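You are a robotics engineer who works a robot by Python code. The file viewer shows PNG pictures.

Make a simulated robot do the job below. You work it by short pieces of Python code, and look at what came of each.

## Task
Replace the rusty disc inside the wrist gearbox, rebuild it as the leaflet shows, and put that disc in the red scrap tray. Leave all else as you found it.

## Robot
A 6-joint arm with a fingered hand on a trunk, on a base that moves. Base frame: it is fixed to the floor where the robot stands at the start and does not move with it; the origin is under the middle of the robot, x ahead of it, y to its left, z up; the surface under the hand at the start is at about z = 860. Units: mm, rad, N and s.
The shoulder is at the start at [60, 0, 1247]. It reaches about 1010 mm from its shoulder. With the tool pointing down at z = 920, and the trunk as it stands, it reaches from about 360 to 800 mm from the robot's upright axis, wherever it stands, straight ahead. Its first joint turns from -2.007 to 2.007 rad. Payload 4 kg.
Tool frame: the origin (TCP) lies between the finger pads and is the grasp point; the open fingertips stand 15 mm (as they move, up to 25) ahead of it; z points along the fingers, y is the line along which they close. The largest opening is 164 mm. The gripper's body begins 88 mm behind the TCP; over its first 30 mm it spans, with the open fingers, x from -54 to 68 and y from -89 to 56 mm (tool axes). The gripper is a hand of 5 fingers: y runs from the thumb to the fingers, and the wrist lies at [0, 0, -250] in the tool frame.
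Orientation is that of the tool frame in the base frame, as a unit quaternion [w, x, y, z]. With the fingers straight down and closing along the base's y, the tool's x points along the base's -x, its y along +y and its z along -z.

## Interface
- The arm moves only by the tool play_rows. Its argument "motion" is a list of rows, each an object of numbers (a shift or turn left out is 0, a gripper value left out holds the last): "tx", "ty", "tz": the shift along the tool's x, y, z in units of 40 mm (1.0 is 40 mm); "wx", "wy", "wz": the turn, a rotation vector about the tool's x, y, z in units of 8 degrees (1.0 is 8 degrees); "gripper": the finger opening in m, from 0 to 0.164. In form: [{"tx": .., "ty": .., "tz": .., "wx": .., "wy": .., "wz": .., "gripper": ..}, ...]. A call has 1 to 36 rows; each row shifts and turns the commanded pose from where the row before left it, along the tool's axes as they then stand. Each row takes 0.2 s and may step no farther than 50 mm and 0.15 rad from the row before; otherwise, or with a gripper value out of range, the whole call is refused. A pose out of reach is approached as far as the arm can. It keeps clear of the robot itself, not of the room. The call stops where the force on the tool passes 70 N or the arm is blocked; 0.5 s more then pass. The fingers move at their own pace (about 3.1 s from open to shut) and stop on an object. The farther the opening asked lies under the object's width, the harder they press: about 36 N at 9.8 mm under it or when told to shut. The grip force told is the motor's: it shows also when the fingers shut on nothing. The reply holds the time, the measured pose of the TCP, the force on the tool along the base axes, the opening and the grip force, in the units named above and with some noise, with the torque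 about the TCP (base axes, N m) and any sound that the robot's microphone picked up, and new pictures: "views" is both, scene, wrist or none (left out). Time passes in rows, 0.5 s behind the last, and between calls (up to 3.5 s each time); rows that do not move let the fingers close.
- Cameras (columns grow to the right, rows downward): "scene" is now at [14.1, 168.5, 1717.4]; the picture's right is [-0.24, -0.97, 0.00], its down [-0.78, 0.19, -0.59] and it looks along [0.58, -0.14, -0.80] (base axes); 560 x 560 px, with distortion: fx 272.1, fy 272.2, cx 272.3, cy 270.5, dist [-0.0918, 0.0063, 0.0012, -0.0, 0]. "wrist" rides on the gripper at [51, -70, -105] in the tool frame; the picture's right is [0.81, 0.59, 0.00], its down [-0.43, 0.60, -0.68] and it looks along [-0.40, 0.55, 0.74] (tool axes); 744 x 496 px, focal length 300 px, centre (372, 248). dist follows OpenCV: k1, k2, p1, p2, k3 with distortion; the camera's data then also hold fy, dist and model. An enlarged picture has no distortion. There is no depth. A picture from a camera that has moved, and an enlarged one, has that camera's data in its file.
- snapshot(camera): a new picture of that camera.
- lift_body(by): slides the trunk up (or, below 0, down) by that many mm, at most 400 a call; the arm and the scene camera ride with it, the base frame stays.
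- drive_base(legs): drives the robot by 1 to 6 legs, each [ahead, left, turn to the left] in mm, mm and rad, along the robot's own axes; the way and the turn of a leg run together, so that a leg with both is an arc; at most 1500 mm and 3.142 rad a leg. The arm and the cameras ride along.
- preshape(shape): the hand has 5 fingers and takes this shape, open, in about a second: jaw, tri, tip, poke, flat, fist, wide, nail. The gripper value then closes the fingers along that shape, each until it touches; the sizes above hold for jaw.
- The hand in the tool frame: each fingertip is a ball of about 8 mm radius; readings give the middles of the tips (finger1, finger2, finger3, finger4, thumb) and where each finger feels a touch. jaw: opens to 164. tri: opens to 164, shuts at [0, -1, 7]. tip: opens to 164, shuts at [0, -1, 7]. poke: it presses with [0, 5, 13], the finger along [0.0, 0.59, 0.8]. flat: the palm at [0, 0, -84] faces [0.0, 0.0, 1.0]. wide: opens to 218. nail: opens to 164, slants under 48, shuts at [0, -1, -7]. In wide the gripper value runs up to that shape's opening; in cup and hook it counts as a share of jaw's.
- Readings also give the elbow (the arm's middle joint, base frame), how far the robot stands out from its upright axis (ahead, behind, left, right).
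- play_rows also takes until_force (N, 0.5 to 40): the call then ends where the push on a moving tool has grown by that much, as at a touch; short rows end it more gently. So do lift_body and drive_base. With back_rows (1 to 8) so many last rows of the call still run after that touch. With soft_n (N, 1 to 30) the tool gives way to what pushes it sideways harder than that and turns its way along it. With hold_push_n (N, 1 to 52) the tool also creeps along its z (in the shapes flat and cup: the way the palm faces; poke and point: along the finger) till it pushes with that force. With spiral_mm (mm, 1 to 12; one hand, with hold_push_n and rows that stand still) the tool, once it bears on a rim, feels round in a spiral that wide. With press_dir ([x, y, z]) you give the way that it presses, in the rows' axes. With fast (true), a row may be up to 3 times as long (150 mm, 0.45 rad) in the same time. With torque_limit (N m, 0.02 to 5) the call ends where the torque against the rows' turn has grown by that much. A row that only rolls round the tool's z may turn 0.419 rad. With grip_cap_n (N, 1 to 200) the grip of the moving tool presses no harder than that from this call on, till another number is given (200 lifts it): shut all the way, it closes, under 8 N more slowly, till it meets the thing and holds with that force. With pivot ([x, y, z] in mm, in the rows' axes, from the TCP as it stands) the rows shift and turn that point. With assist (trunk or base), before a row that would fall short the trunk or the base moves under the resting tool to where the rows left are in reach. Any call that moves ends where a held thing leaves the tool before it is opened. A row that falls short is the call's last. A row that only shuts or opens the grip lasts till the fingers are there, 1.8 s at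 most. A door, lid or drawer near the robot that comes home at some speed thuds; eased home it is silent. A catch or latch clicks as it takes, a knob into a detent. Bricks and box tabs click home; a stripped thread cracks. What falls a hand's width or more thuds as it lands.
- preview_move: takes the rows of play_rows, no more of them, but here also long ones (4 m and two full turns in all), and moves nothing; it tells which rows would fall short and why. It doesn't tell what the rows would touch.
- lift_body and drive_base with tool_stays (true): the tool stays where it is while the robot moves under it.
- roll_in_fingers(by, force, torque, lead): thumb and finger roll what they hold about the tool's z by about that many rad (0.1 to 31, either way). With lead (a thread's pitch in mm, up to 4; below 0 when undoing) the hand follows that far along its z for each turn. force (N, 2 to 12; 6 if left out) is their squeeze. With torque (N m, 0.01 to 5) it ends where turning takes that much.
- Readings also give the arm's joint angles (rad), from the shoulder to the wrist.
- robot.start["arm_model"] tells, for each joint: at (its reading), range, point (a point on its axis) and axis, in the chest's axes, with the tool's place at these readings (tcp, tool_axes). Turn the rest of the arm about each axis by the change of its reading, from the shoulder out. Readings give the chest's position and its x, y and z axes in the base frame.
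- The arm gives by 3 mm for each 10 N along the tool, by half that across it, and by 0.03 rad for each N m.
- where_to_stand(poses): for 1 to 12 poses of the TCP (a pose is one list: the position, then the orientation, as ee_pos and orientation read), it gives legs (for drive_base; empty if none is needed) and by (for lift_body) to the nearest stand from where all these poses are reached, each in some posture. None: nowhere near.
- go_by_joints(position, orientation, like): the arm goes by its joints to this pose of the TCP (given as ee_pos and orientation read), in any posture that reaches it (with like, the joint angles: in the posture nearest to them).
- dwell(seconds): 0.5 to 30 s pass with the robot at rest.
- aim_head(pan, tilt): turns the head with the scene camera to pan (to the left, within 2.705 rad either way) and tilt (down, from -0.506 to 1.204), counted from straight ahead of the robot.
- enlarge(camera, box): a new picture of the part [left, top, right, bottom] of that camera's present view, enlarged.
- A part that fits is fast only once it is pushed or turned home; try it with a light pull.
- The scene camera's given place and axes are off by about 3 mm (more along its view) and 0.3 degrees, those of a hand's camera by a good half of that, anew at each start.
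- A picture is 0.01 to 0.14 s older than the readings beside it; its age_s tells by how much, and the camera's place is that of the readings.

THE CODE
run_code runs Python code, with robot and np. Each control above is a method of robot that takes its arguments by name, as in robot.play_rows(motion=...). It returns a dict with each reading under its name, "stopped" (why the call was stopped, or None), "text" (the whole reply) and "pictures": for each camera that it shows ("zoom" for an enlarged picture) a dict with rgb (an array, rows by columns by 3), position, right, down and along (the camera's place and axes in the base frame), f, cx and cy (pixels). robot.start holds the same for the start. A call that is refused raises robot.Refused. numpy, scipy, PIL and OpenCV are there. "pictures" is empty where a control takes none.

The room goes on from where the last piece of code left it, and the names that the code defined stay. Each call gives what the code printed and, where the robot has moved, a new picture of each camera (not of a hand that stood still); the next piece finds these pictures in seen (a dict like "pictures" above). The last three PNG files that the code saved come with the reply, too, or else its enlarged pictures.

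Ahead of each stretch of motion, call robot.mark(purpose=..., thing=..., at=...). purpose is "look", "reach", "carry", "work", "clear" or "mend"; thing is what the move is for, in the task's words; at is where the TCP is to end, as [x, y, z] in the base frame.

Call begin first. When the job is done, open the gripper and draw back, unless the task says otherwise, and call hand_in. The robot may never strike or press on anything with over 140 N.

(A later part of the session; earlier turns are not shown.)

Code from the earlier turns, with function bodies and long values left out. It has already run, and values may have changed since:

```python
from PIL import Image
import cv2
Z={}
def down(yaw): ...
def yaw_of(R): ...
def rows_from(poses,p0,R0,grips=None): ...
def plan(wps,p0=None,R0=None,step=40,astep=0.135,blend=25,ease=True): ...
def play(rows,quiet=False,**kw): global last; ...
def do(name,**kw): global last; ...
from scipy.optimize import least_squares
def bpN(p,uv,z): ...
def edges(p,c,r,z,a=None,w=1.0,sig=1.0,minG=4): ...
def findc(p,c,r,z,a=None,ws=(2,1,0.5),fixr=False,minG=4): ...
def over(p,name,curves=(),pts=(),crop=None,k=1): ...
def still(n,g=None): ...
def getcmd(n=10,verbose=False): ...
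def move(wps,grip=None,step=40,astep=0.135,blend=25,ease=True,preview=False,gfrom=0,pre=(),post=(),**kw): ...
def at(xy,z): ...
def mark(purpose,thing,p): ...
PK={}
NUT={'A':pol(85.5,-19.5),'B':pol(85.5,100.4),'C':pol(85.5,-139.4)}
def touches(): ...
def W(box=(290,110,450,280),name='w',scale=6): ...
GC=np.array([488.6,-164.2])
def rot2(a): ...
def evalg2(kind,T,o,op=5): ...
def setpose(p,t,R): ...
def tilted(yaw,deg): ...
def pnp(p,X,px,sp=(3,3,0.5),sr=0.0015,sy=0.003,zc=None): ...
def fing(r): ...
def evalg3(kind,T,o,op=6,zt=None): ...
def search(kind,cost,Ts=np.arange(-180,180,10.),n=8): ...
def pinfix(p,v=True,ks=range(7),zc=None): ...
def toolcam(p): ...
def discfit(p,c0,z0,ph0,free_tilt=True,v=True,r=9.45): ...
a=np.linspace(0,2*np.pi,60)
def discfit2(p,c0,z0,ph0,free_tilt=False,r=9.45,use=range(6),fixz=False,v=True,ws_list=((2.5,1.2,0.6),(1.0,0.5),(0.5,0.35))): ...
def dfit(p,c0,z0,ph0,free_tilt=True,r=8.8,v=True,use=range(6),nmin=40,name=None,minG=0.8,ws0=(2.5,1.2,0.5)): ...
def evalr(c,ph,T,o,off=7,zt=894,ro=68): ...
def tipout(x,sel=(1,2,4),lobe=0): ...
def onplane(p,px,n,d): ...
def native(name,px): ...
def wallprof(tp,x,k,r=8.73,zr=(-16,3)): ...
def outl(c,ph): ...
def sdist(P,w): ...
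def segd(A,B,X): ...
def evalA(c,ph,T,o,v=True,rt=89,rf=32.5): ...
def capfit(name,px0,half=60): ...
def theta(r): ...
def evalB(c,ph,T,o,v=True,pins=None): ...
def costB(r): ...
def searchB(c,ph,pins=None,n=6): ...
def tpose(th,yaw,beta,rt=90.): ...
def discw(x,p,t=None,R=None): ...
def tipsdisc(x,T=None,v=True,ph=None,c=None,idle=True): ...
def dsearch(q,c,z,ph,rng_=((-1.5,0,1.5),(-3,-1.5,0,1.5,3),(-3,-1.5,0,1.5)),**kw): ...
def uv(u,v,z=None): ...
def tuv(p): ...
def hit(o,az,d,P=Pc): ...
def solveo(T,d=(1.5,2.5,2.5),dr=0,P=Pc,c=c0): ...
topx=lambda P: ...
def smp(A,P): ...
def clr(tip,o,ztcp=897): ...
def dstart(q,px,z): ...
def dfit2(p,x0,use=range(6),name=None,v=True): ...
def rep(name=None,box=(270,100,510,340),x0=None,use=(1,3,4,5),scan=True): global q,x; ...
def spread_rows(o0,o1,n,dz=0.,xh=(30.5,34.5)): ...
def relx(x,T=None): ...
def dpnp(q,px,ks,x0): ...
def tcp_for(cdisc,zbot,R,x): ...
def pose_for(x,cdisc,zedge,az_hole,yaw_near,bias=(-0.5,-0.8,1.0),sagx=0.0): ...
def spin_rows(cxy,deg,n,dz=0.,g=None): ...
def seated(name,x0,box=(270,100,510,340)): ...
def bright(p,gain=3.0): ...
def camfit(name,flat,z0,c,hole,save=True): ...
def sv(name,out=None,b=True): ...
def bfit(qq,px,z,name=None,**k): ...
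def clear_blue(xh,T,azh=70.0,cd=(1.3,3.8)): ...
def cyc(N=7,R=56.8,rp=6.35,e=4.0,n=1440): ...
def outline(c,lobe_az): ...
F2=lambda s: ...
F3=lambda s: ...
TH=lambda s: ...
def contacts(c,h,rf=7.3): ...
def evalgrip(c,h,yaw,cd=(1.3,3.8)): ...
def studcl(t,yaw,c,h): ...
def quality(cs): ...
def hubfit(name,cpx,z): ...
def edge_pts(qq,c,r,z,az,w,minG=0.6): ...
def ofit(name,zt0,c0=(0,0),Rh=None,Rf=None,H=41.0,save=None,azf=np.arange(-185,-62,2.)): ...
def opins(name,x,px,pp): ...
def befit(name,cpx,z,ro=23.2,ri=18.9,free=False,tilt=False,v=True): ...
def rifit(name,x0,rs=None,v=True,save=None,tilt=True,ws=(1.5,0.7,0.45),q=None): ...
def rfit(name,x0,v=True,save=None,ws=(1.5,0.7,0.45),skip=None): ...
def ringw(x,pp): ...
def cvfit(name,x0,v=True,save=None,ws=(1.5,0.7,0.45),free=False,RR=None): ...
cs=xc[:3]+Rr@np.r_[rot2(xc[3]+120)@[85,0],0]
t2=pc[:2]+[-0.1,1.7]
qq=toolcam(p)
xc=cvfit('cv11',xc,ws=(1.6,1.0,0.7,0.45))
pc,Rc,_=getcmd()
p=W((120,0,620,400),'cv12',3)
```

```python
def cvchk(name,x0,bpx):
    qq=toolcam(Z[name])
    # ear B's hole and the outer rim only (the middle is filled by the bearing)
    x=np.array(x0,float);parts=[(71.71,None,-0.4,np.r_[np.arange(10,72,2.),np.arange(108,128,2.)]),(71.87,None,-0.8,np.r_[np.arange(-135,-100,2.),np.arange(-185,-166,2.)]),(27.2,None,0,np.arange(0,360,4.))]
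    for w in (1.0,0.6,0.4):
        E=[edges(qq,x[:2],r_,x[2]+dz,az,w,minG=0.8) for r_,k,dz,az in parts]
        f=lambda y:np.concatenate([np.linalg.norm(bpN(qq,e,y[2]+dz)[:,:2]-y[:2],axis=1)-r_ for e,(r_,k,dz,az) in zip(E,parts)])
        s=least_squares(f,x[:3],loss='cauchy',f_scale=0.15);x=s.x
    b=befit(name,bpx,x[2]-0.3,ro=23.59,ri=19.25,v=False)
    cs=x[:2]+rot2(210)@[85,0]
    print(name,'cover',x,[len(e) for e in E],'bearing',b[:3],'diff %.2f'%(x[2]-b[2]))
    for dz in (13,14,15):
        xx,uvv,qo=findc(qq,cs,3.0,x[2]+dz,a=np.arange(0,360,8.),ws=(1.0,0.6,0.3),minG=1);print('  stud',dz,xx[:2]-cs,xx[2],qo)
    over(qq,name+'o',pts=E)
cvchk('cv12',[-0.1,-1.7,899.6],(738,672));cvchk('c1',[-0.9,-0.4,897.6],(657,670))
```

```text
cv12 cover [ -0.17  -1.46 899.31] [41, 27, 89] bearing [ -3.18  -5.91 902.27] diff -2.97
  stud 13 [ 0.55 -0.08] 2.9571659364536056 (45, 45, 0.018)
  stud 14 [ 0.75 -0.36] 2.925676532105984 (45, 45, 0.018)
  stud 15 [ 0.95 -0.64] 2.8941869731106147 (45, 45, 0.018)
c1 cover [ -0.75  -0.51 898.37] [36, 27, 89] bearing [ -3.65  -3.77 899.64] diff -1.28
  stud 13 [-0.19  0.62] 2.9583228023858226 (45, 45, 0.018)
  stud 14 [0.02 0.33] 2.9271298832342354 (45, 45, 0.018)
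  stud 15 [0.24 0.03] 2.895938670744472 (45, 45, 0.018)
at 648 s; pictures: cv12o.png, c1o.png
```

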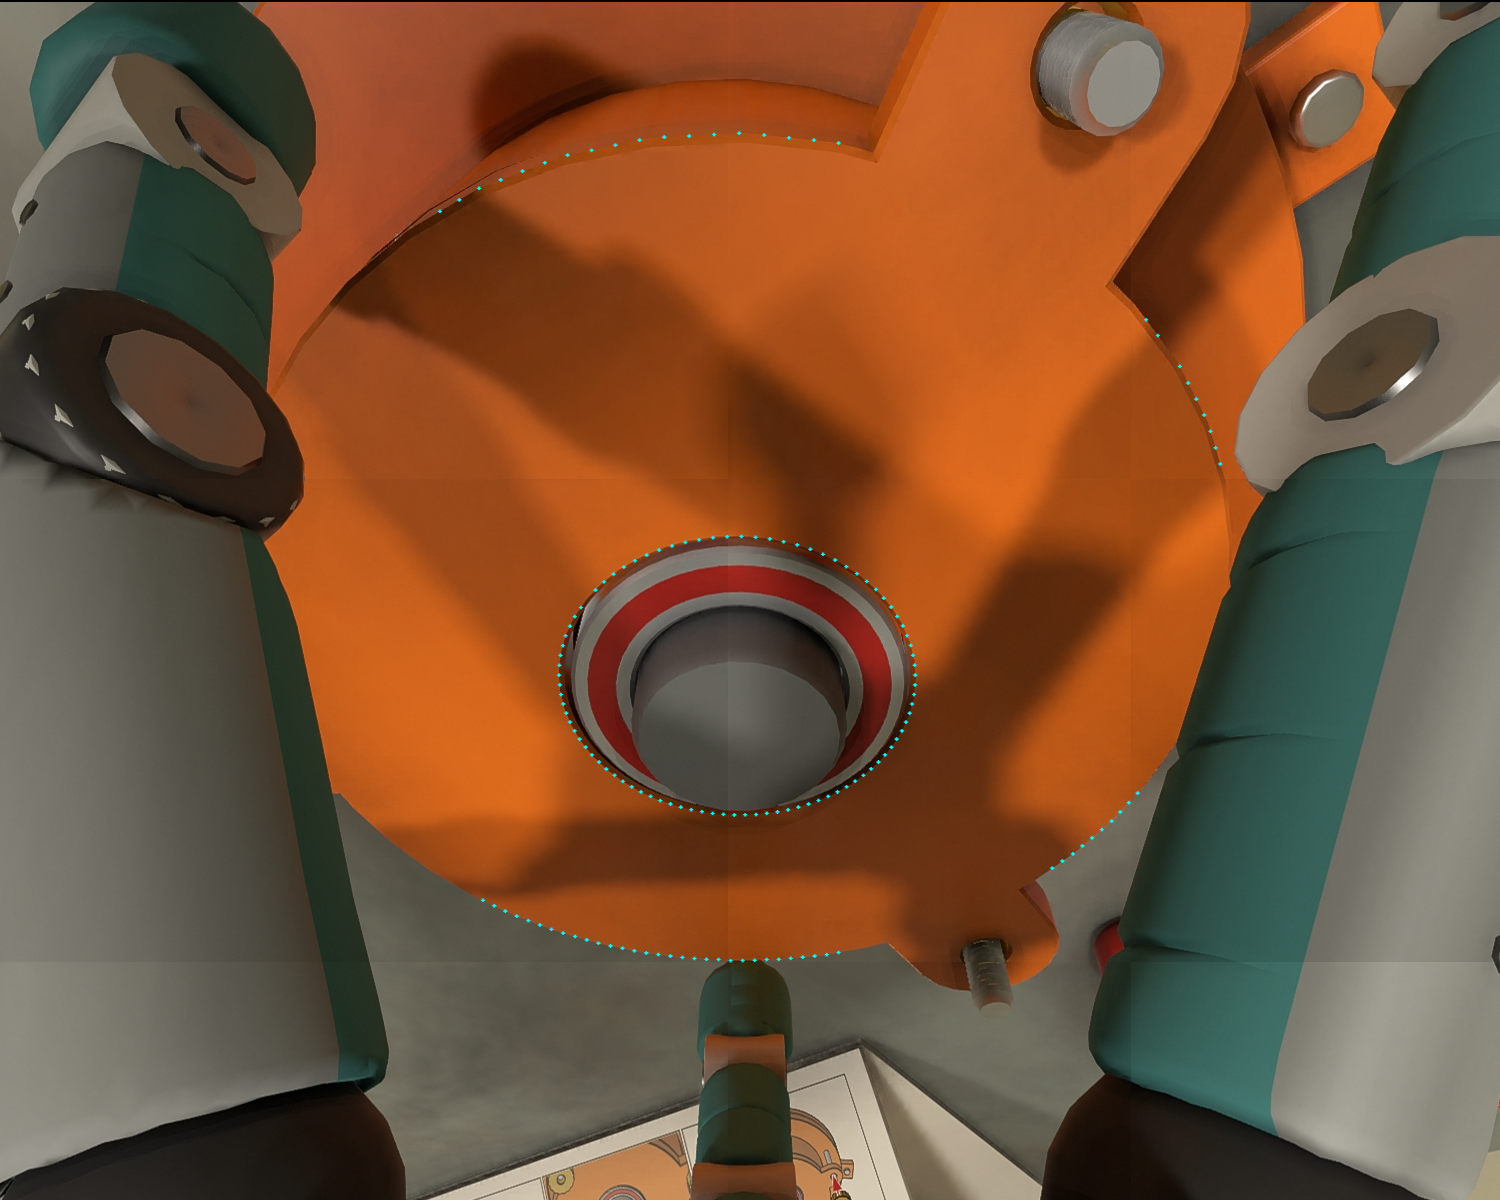

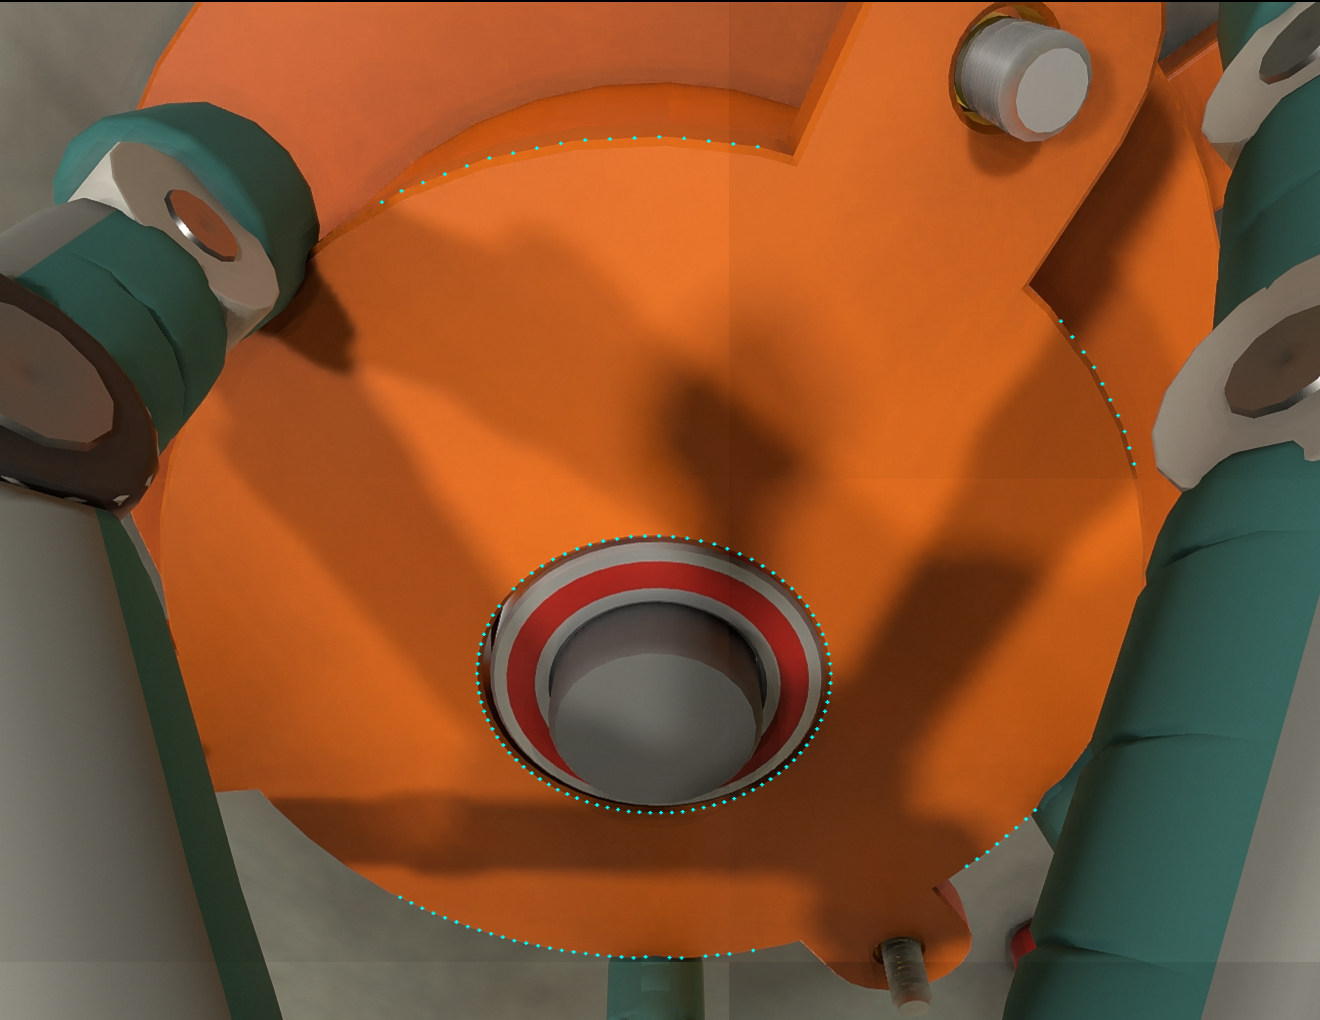

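```python
pc,Rc,_=getcmd()
move([(at(pc,985),Rc)],step=28)
p=W((120,0,620,400),'cv13',3)
do('preshape',shape='jaw')
im=np.vstack([np.hstack([cv2.resize(Z[n]['rgb'],None,fx=0.6,fy=0.6,interpolation=cv2.INTER_AREA) for n in ns]) for ns in (('nB0','n6','n7'),('n8','n9','n2'))]);Image.fromarray(im).save('t1.png')
r=robot.enlarge(camera='scene',box=[325,285,415,335]);Image.fromarray(r['pictures']['zoom']['rgb']).save('t3.png')
```

```text
{'stopped': None, 'time_s': 649.0, 'ee_pos': [490.8, -163.8, 985.4], 'force': [0.2, -0.7, 0.3], 'moment': [0.0, -0.02, 0.01], 'grip_width': 163.9, 'finger_force': 0.0, 'joint angles': [0.047, 0.307, 0.0, 2.334, -0.002, 0.499, -0.038]} yaw -109.5 zaxis [  -0.2   -0.1 -100. ]
   > joints allow a turn about the tool's z of: [2.967, -2.967]
   > stops so far: 2, the hardest at 105 N
{'stopped': None, 'time_s': 649.9, 'ee_pos': [490.7, -164.9, 984.1], 'force': [-0.6, 0.2, -0.1], 'moment': [0.0, 0.0, -0.01], 'grip_width': 163.9, 'finger_force': 0.1, 'joint angles': [0.047, 0.307, 0.0, 2.334, -0.002, 0.499, -0.038]} yaw -109.5 zaxis [  -0.2   -0.1 -100. ]
   > stops so far: 2, the hardest at 105 N
at 650 s; pictures: scene, wrist, cv13.png, t1.png, t3.png
```

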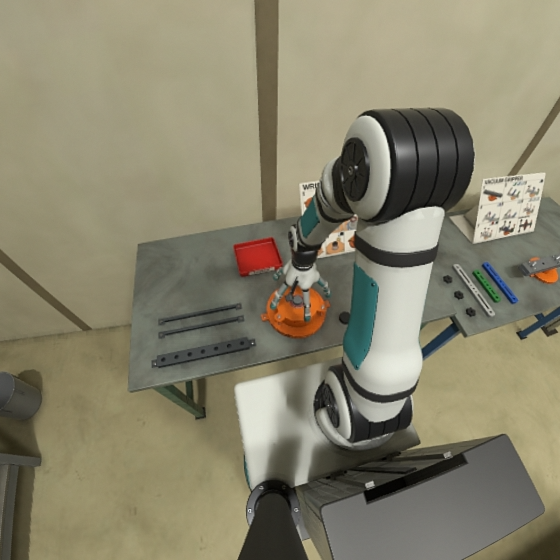

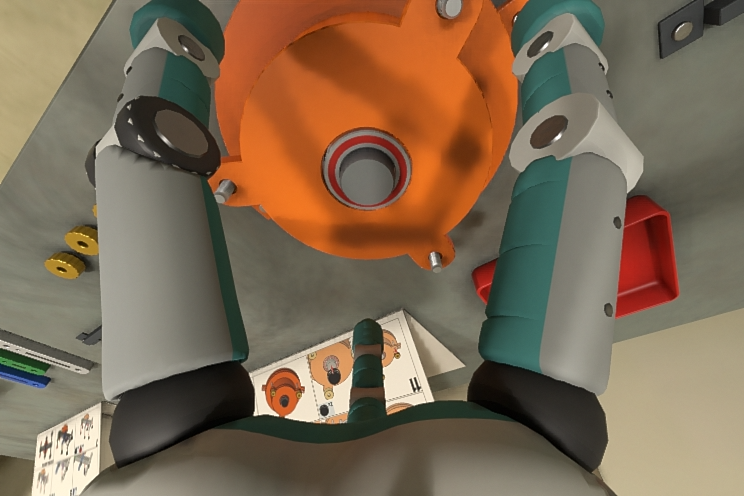

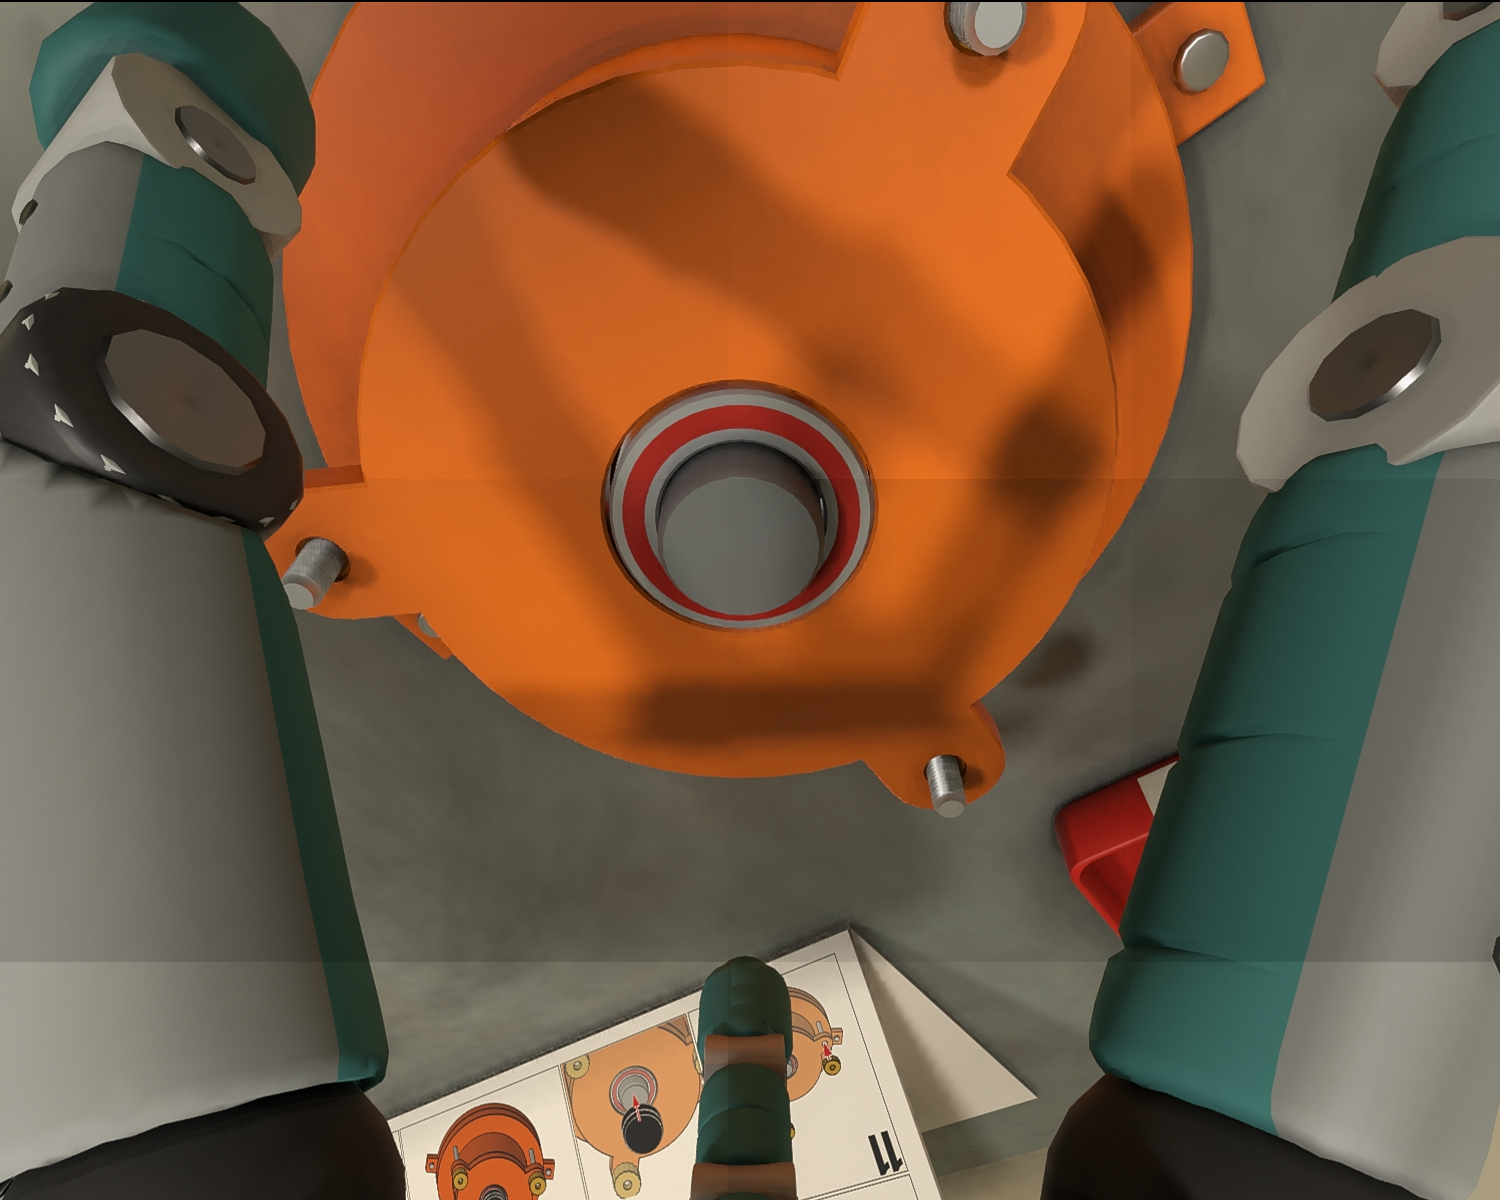

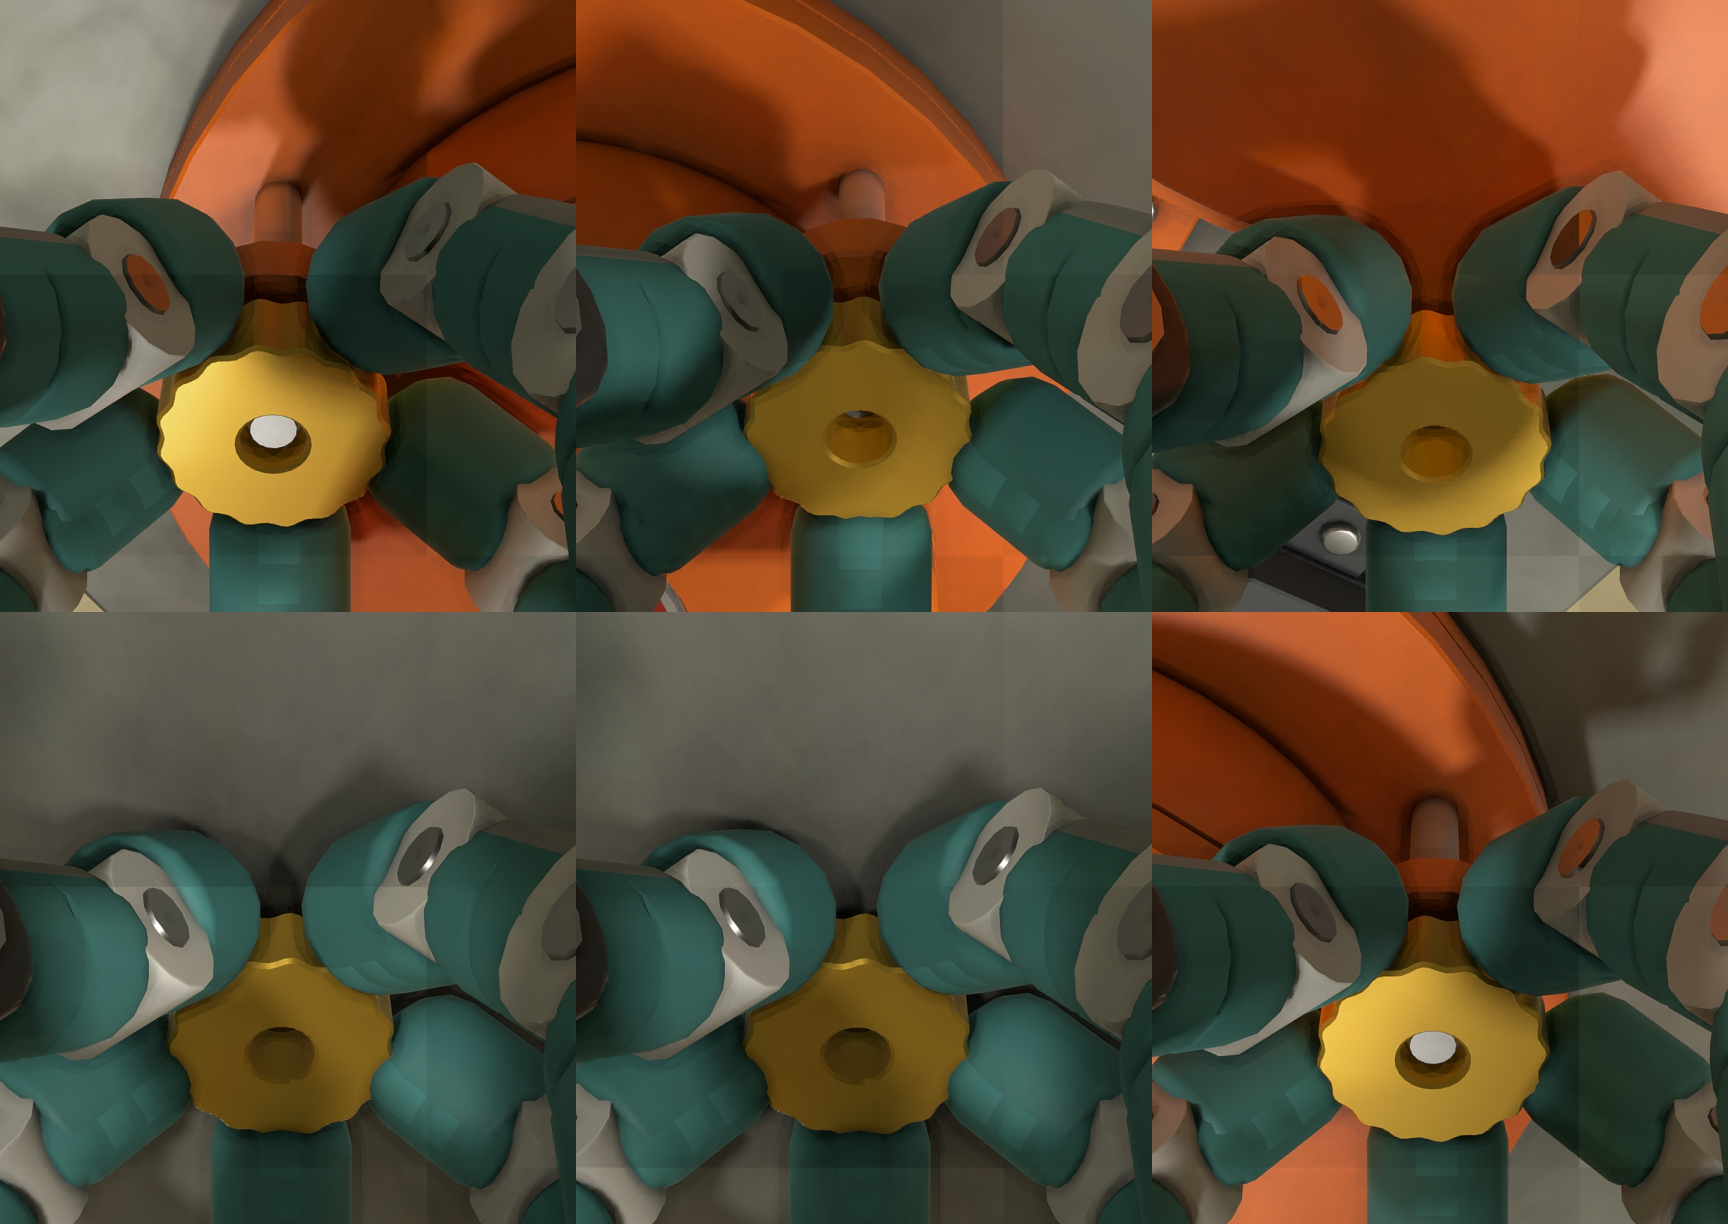

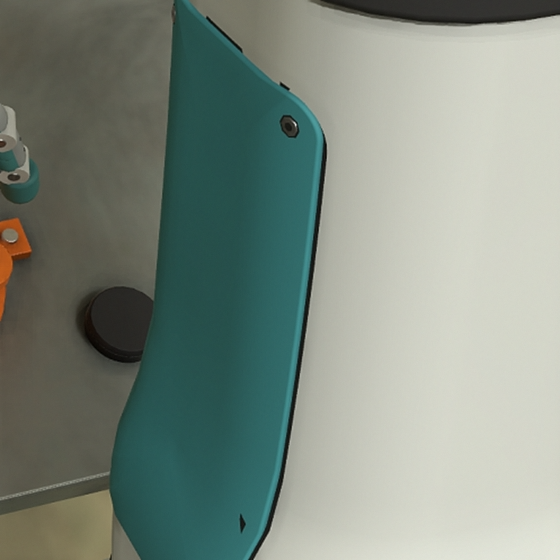

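```python
pn=PK['nutC'][0];YN=-35
mark('reach','thumb nut',at(pn,877))
move([(at(pn,975),down(YN-12)),(at(pn,897),down(YN))],grip=43,step=33,astep=0.148,blend=30)
p=W((290,110,450,280),'nc1',6);qq=toolcam(p);print(p['true'][0])
def nutfit(name,cpx,z,v=True,r0=4.5):
    qq=bright(toolcam(Z[name]));c=bpN(qq,np.array(cpx,float),z)
    xx,uvv,qo=findc(qq,c,r0,z,a=np.arange(0,360,5.),ws=(0.8,0.5,0.3),minG=0.5)
    if v: print(name,'hole',xx,qo)
    over(qq,name+'o',pts=[uvv]);return xx
```

```text
{'stopped': None, 'time_s': 653.1, 'ee_pos': [342.6, -352.7, 895.4], 'force': [0.9, 0.4, 0.2], 'moment': [0.04, 0.01, -0.01], 'grip_width': 43.2, 'finger_force': 0.0, 'joint angles': [0.693, 0.576, 0.0, 2.265, -0.002, 0.304, -1.981]} yaw -35.0 zaxis [  -0.5    0.6 -100. ]
   > joints allow a turn about the tool's z of: [4.887, -1.047]
   > stops so far: 2, the hardest at 105 N
[ 342.6  -351.51  896.38]
at 653 s; pictures: scene, wrist, nc1.png
```

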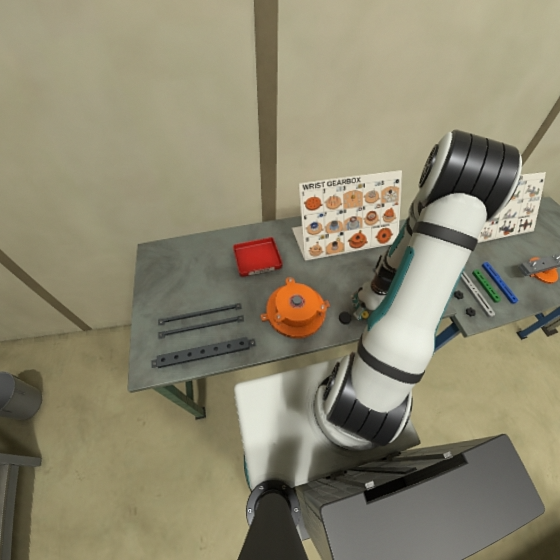

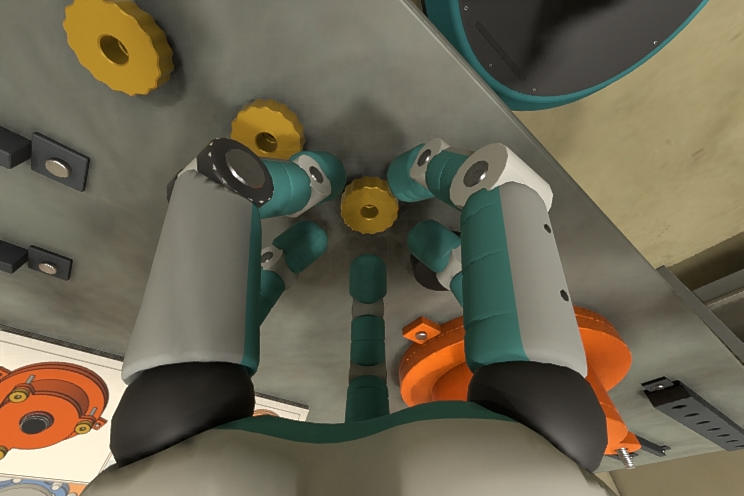

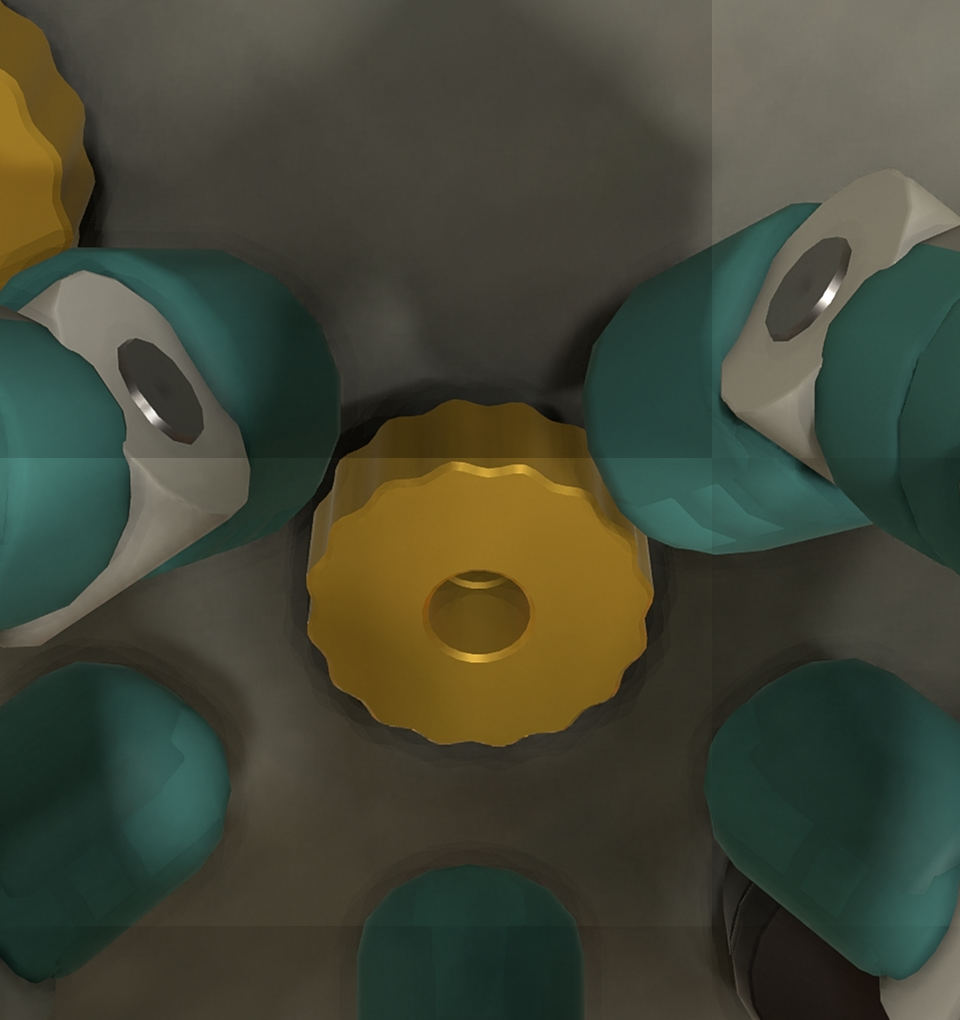

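```python
def nutfit(name,cpx,z,v=True,r0=4.9,save=False):
    qq=bright(toolcam(Z[name]));c=bpN(qq,np.array(cpx,float),z)
    xx,uvv,qo=findc(qq,c,r0,z,a=np.arange(0,360,5.),ws=(0.5,0.35,0.25),minG=0.3)
    e=edges(qq,xx[:2],NR,z-0.4,np.arange(-50,160,2.),0.8,minG=0.6);P=bpN(qq,e,z-0.4)[:,:2];r_=np.linalg.norm(P-xx[:2],axis=1)
    if v: print(name,'hole',xx,qo,'rim',np.median(r_).round(2),len(e))
    if save: over(qq,name+'o',pts=[uvv,e])
    return xx,np.median(r_)
NR=14.5
nutfit('nc1',(479,616),900+877.2-896.2,save=True)
nutfit('n9',(468,738),900+877.2-878.4,save=True)
nutfit('nB0',(456,738),900+947-945,save=True)
```

```text
nc1 hole [0.09 1.79 4.81] (65, 65, 0.069) rim 14.55 105
n9 hole [-0.02  0.55  4.81] (70, 70, 0.069) rim 14.28 95
nB0 hole [-0.81 -2.16  4.79] (72, 72, 0.045) rim 14.34 103
at 653 s; pictures: nc1o.png, n9o.png, nB0o.png
```

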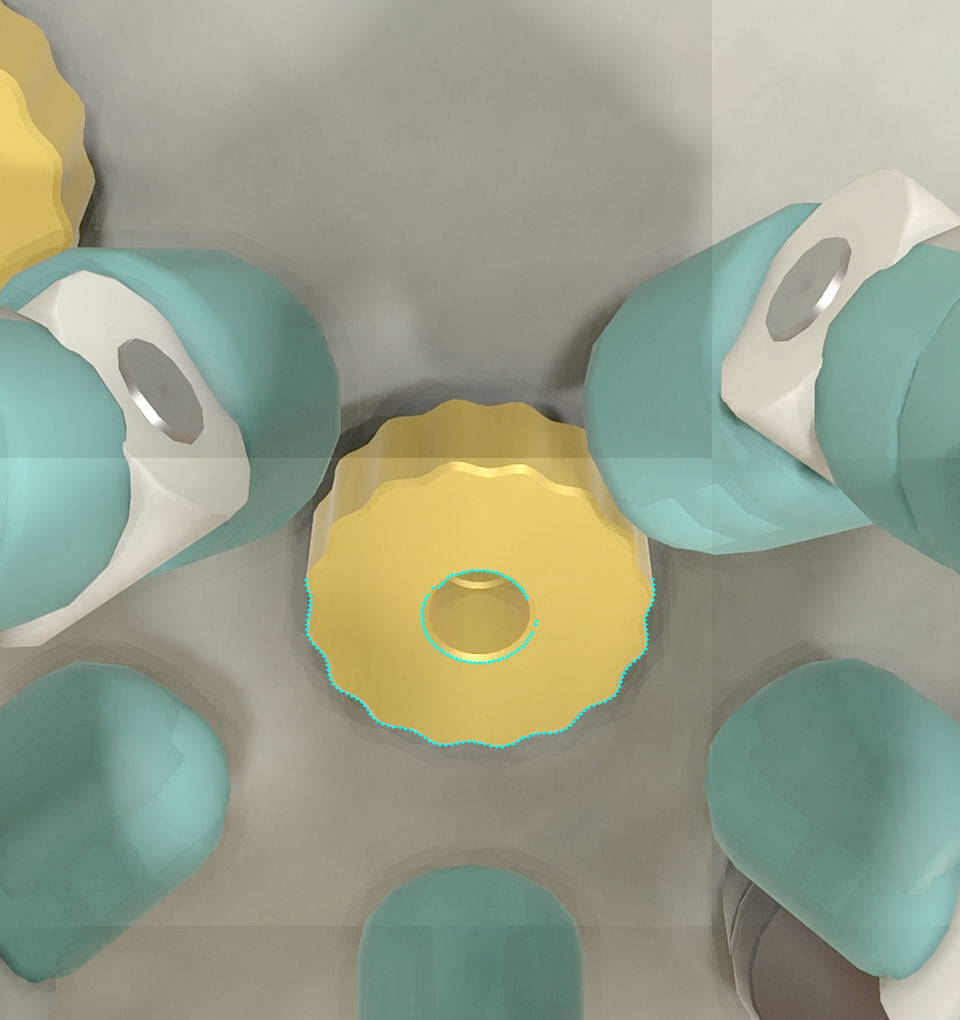

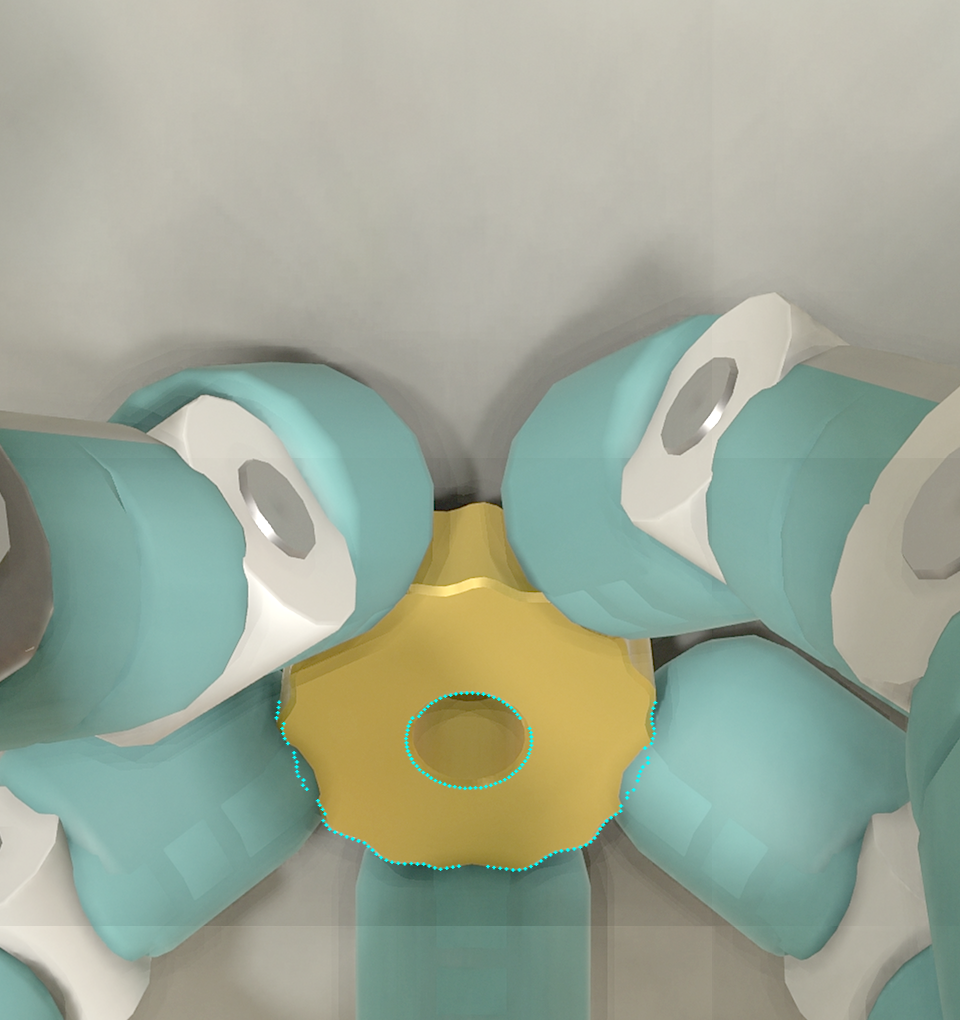

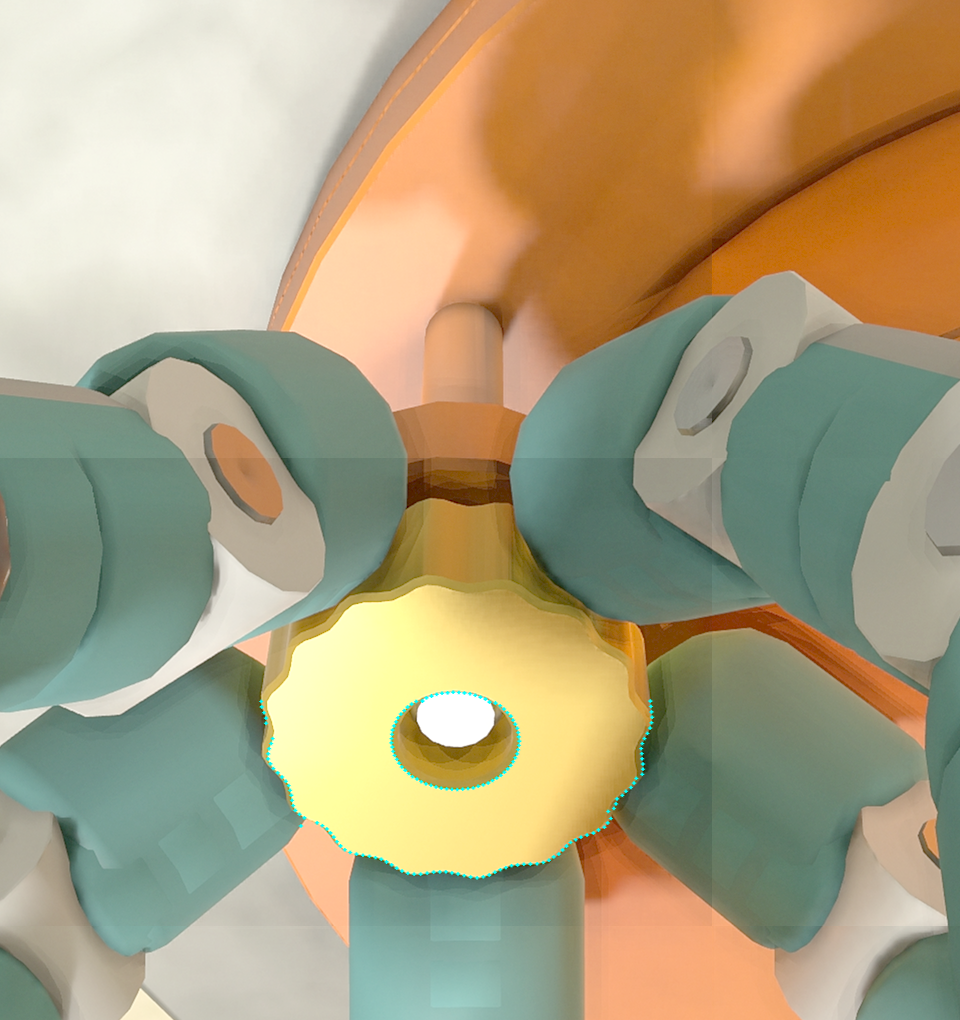

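```python
pc,Rc,_=getcmd()
move([(at(pc[:2]+[0.8,0.6],877.8),down(YN))],step=8,until_force=3)
play([{'gripper':0.0}]+still(2),grip_cap_n=10)
print(touches())
p=W((290,110,450,280),'nc2',6);nutfit('nc2',(470,740),899.5)
```

```text
{'stopped': None, 'time_s': 654.4, 'ee_pos': [343.5, -350.2, 877.2], 'force': [0.2, -0.4, 0.6], 'moment': [0.02, -0.03, 0.03], 'grip_width': 43.3, 'finger_force': 0.1, 'joint angles': [0.689, 0.628, 0.0, 2.251, -0.002, 0.265, -1.977]} yaw -35.0 zaxis [  -0.5    0.6 -100. ]
   > joints allow a turn about the tool's z of: [4.887, -1.047]
   > stops so far: 2, the hardest at 105 N
{'stopped': None, 'time_s': 656.1, 'ee_pos': [343.6, -350.2, 877.1], 'force': [0.4, 0.7, -0.6], 'moment': [-0.02, -0.01, -0.01], 'grip_width': 24.0, 'finger_force': 9.4, 'joint angles': [0.689, 0.628, 0.0, 2.251, -0.002, 0.265, -1.977]} yaw -35.0 zaxis [  -0.5    0.6 -100. ]
   > mean force: [-0.03, 0.12, 0.13]
   > touch: [[14.0, -3.4, 6.2], [8.9, 12.2, 6.7], [-9.2, 12.5, 7.1], [-14.3, -4.5, 7.2], [0.4, -12.8, 5.9]]
   > joints allow a turn about the tool's z of: [4.887, -1.047]
   > stops so far: 2, the hardest at 105 N
[[14.0, -3.4, 6.2], [8.9, 12.2, 6.7], [-9.2, 12.5, 7.1], [-14.3, -4.5, 7.2], [0.4, -12.8, 5.9]]
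nc2 hole [-0.51  0.14  4.36] (53, 55, 0.067) rim 14.61 100
at 656 s; pictures: scene, wrist, nc2.png
```

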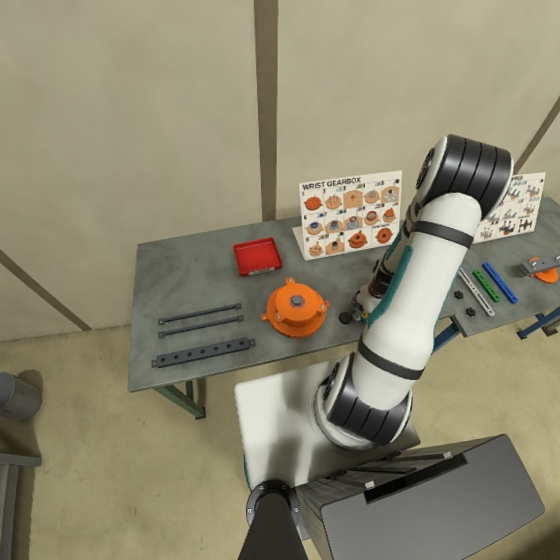

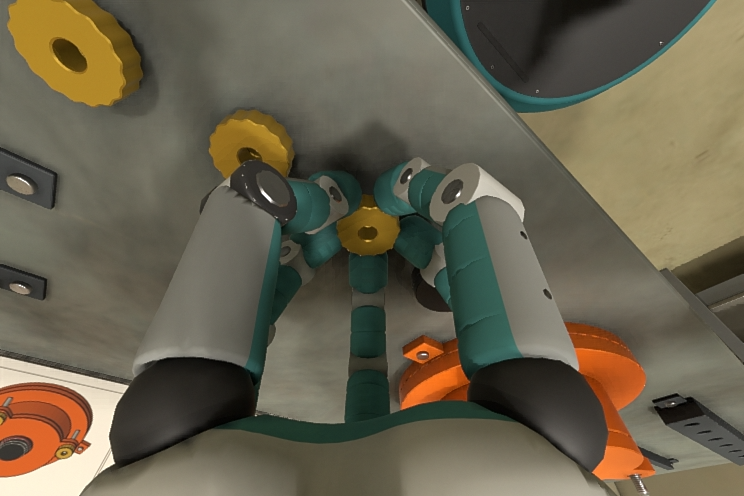

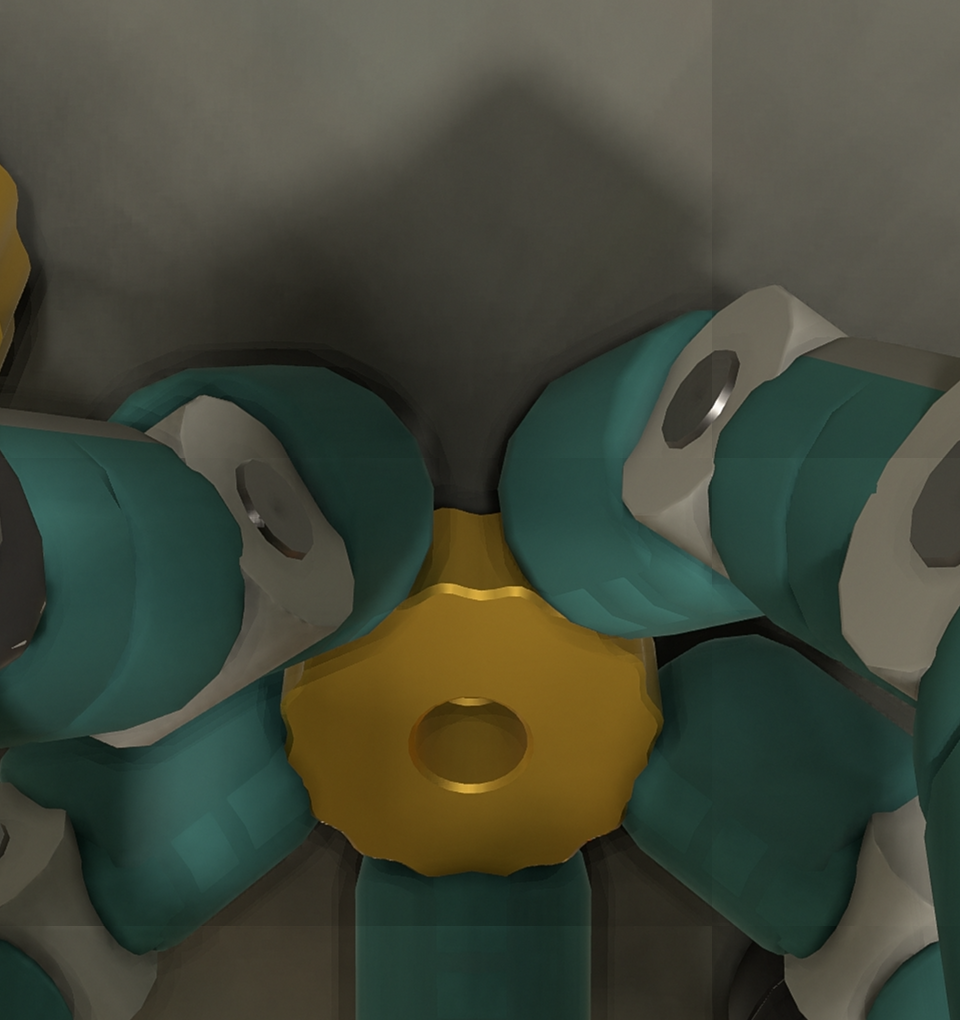

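```python
def j7yaw(j1,j7): return -109.5-np.degrees(j7+0.038+(j1-0.047))
def to_stud(key,j1,zh=977):
    pc,Rc,_=getcmd();y0=yaw_of(Rc);yw=j7yaw(j1,-2.8);xy=np.array(NUT[key])
    mark('carry','thumb nut',at(xy,952))
    ps1,p0,R0=plan([(at(pc,890),Rc)],pc,Rc,step=8,ease=False)
    ps2,_,_=plan([(at(pc,985),down(y0+0.3*(yw-y0))),(at(xy,992),down(yw)),(at(xy,zh),down(yw))],ps1[-1][0],ps1[-1][1],step=30,astep=0.145,blend=14)
    play(rows_from(ps1+ps2,p0,R0)+still(1));print(touches())
to_stud('C',0.225)
p=W((290,110,450,280),'nc3',6);print(p['true'][0],getcmd()[0]);nutfit('nc3',(470,745),899.8)
```

```text
{'stopped': None, 'time_s': 660.0, 'ee_pos': [423.1, -220.9, 975.3], 'force': [-0.1, 0.0, -0.2], 'moment': [0.01, -0.03, 0.02], 'grip_width': 24.0, 'finger_force': 9.8, 'joint angles': [0.279, 0.274, 0.0, 2.433, 0.01, 0.435, -2.864]} yaw 38.5 zaxis [   0.3    0.3 -100. ]
   > touch: [[14.3, -3.0, 5.7], [9.3, 12.0, 6.0], [-10.2, 12.1, 6.1], [-13.9, -2.8, 6.9], [0.1, -13.5, 6.4]]
   > joints allow a turn about the tool's z of: [5.76, -0.175]
   > stops so far: 2, the hardest at 105 N
[[14.3, -3.0, 5.7], [9.3, 12.0, 6.0], [-10.2, 12.1, 6.1], [-13.9, -2.8, 6.9], [0.1, -13.5, 6.4]]
[ 422.42 -218.28  974.58] [ 423.84 -219.14  977.42]
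nc3 hole [-0.28  0.35  4.81] (68, 68, 0.071) rim 14.29 101
at 660 s; pictures: scene, wrist, nc3.png
```

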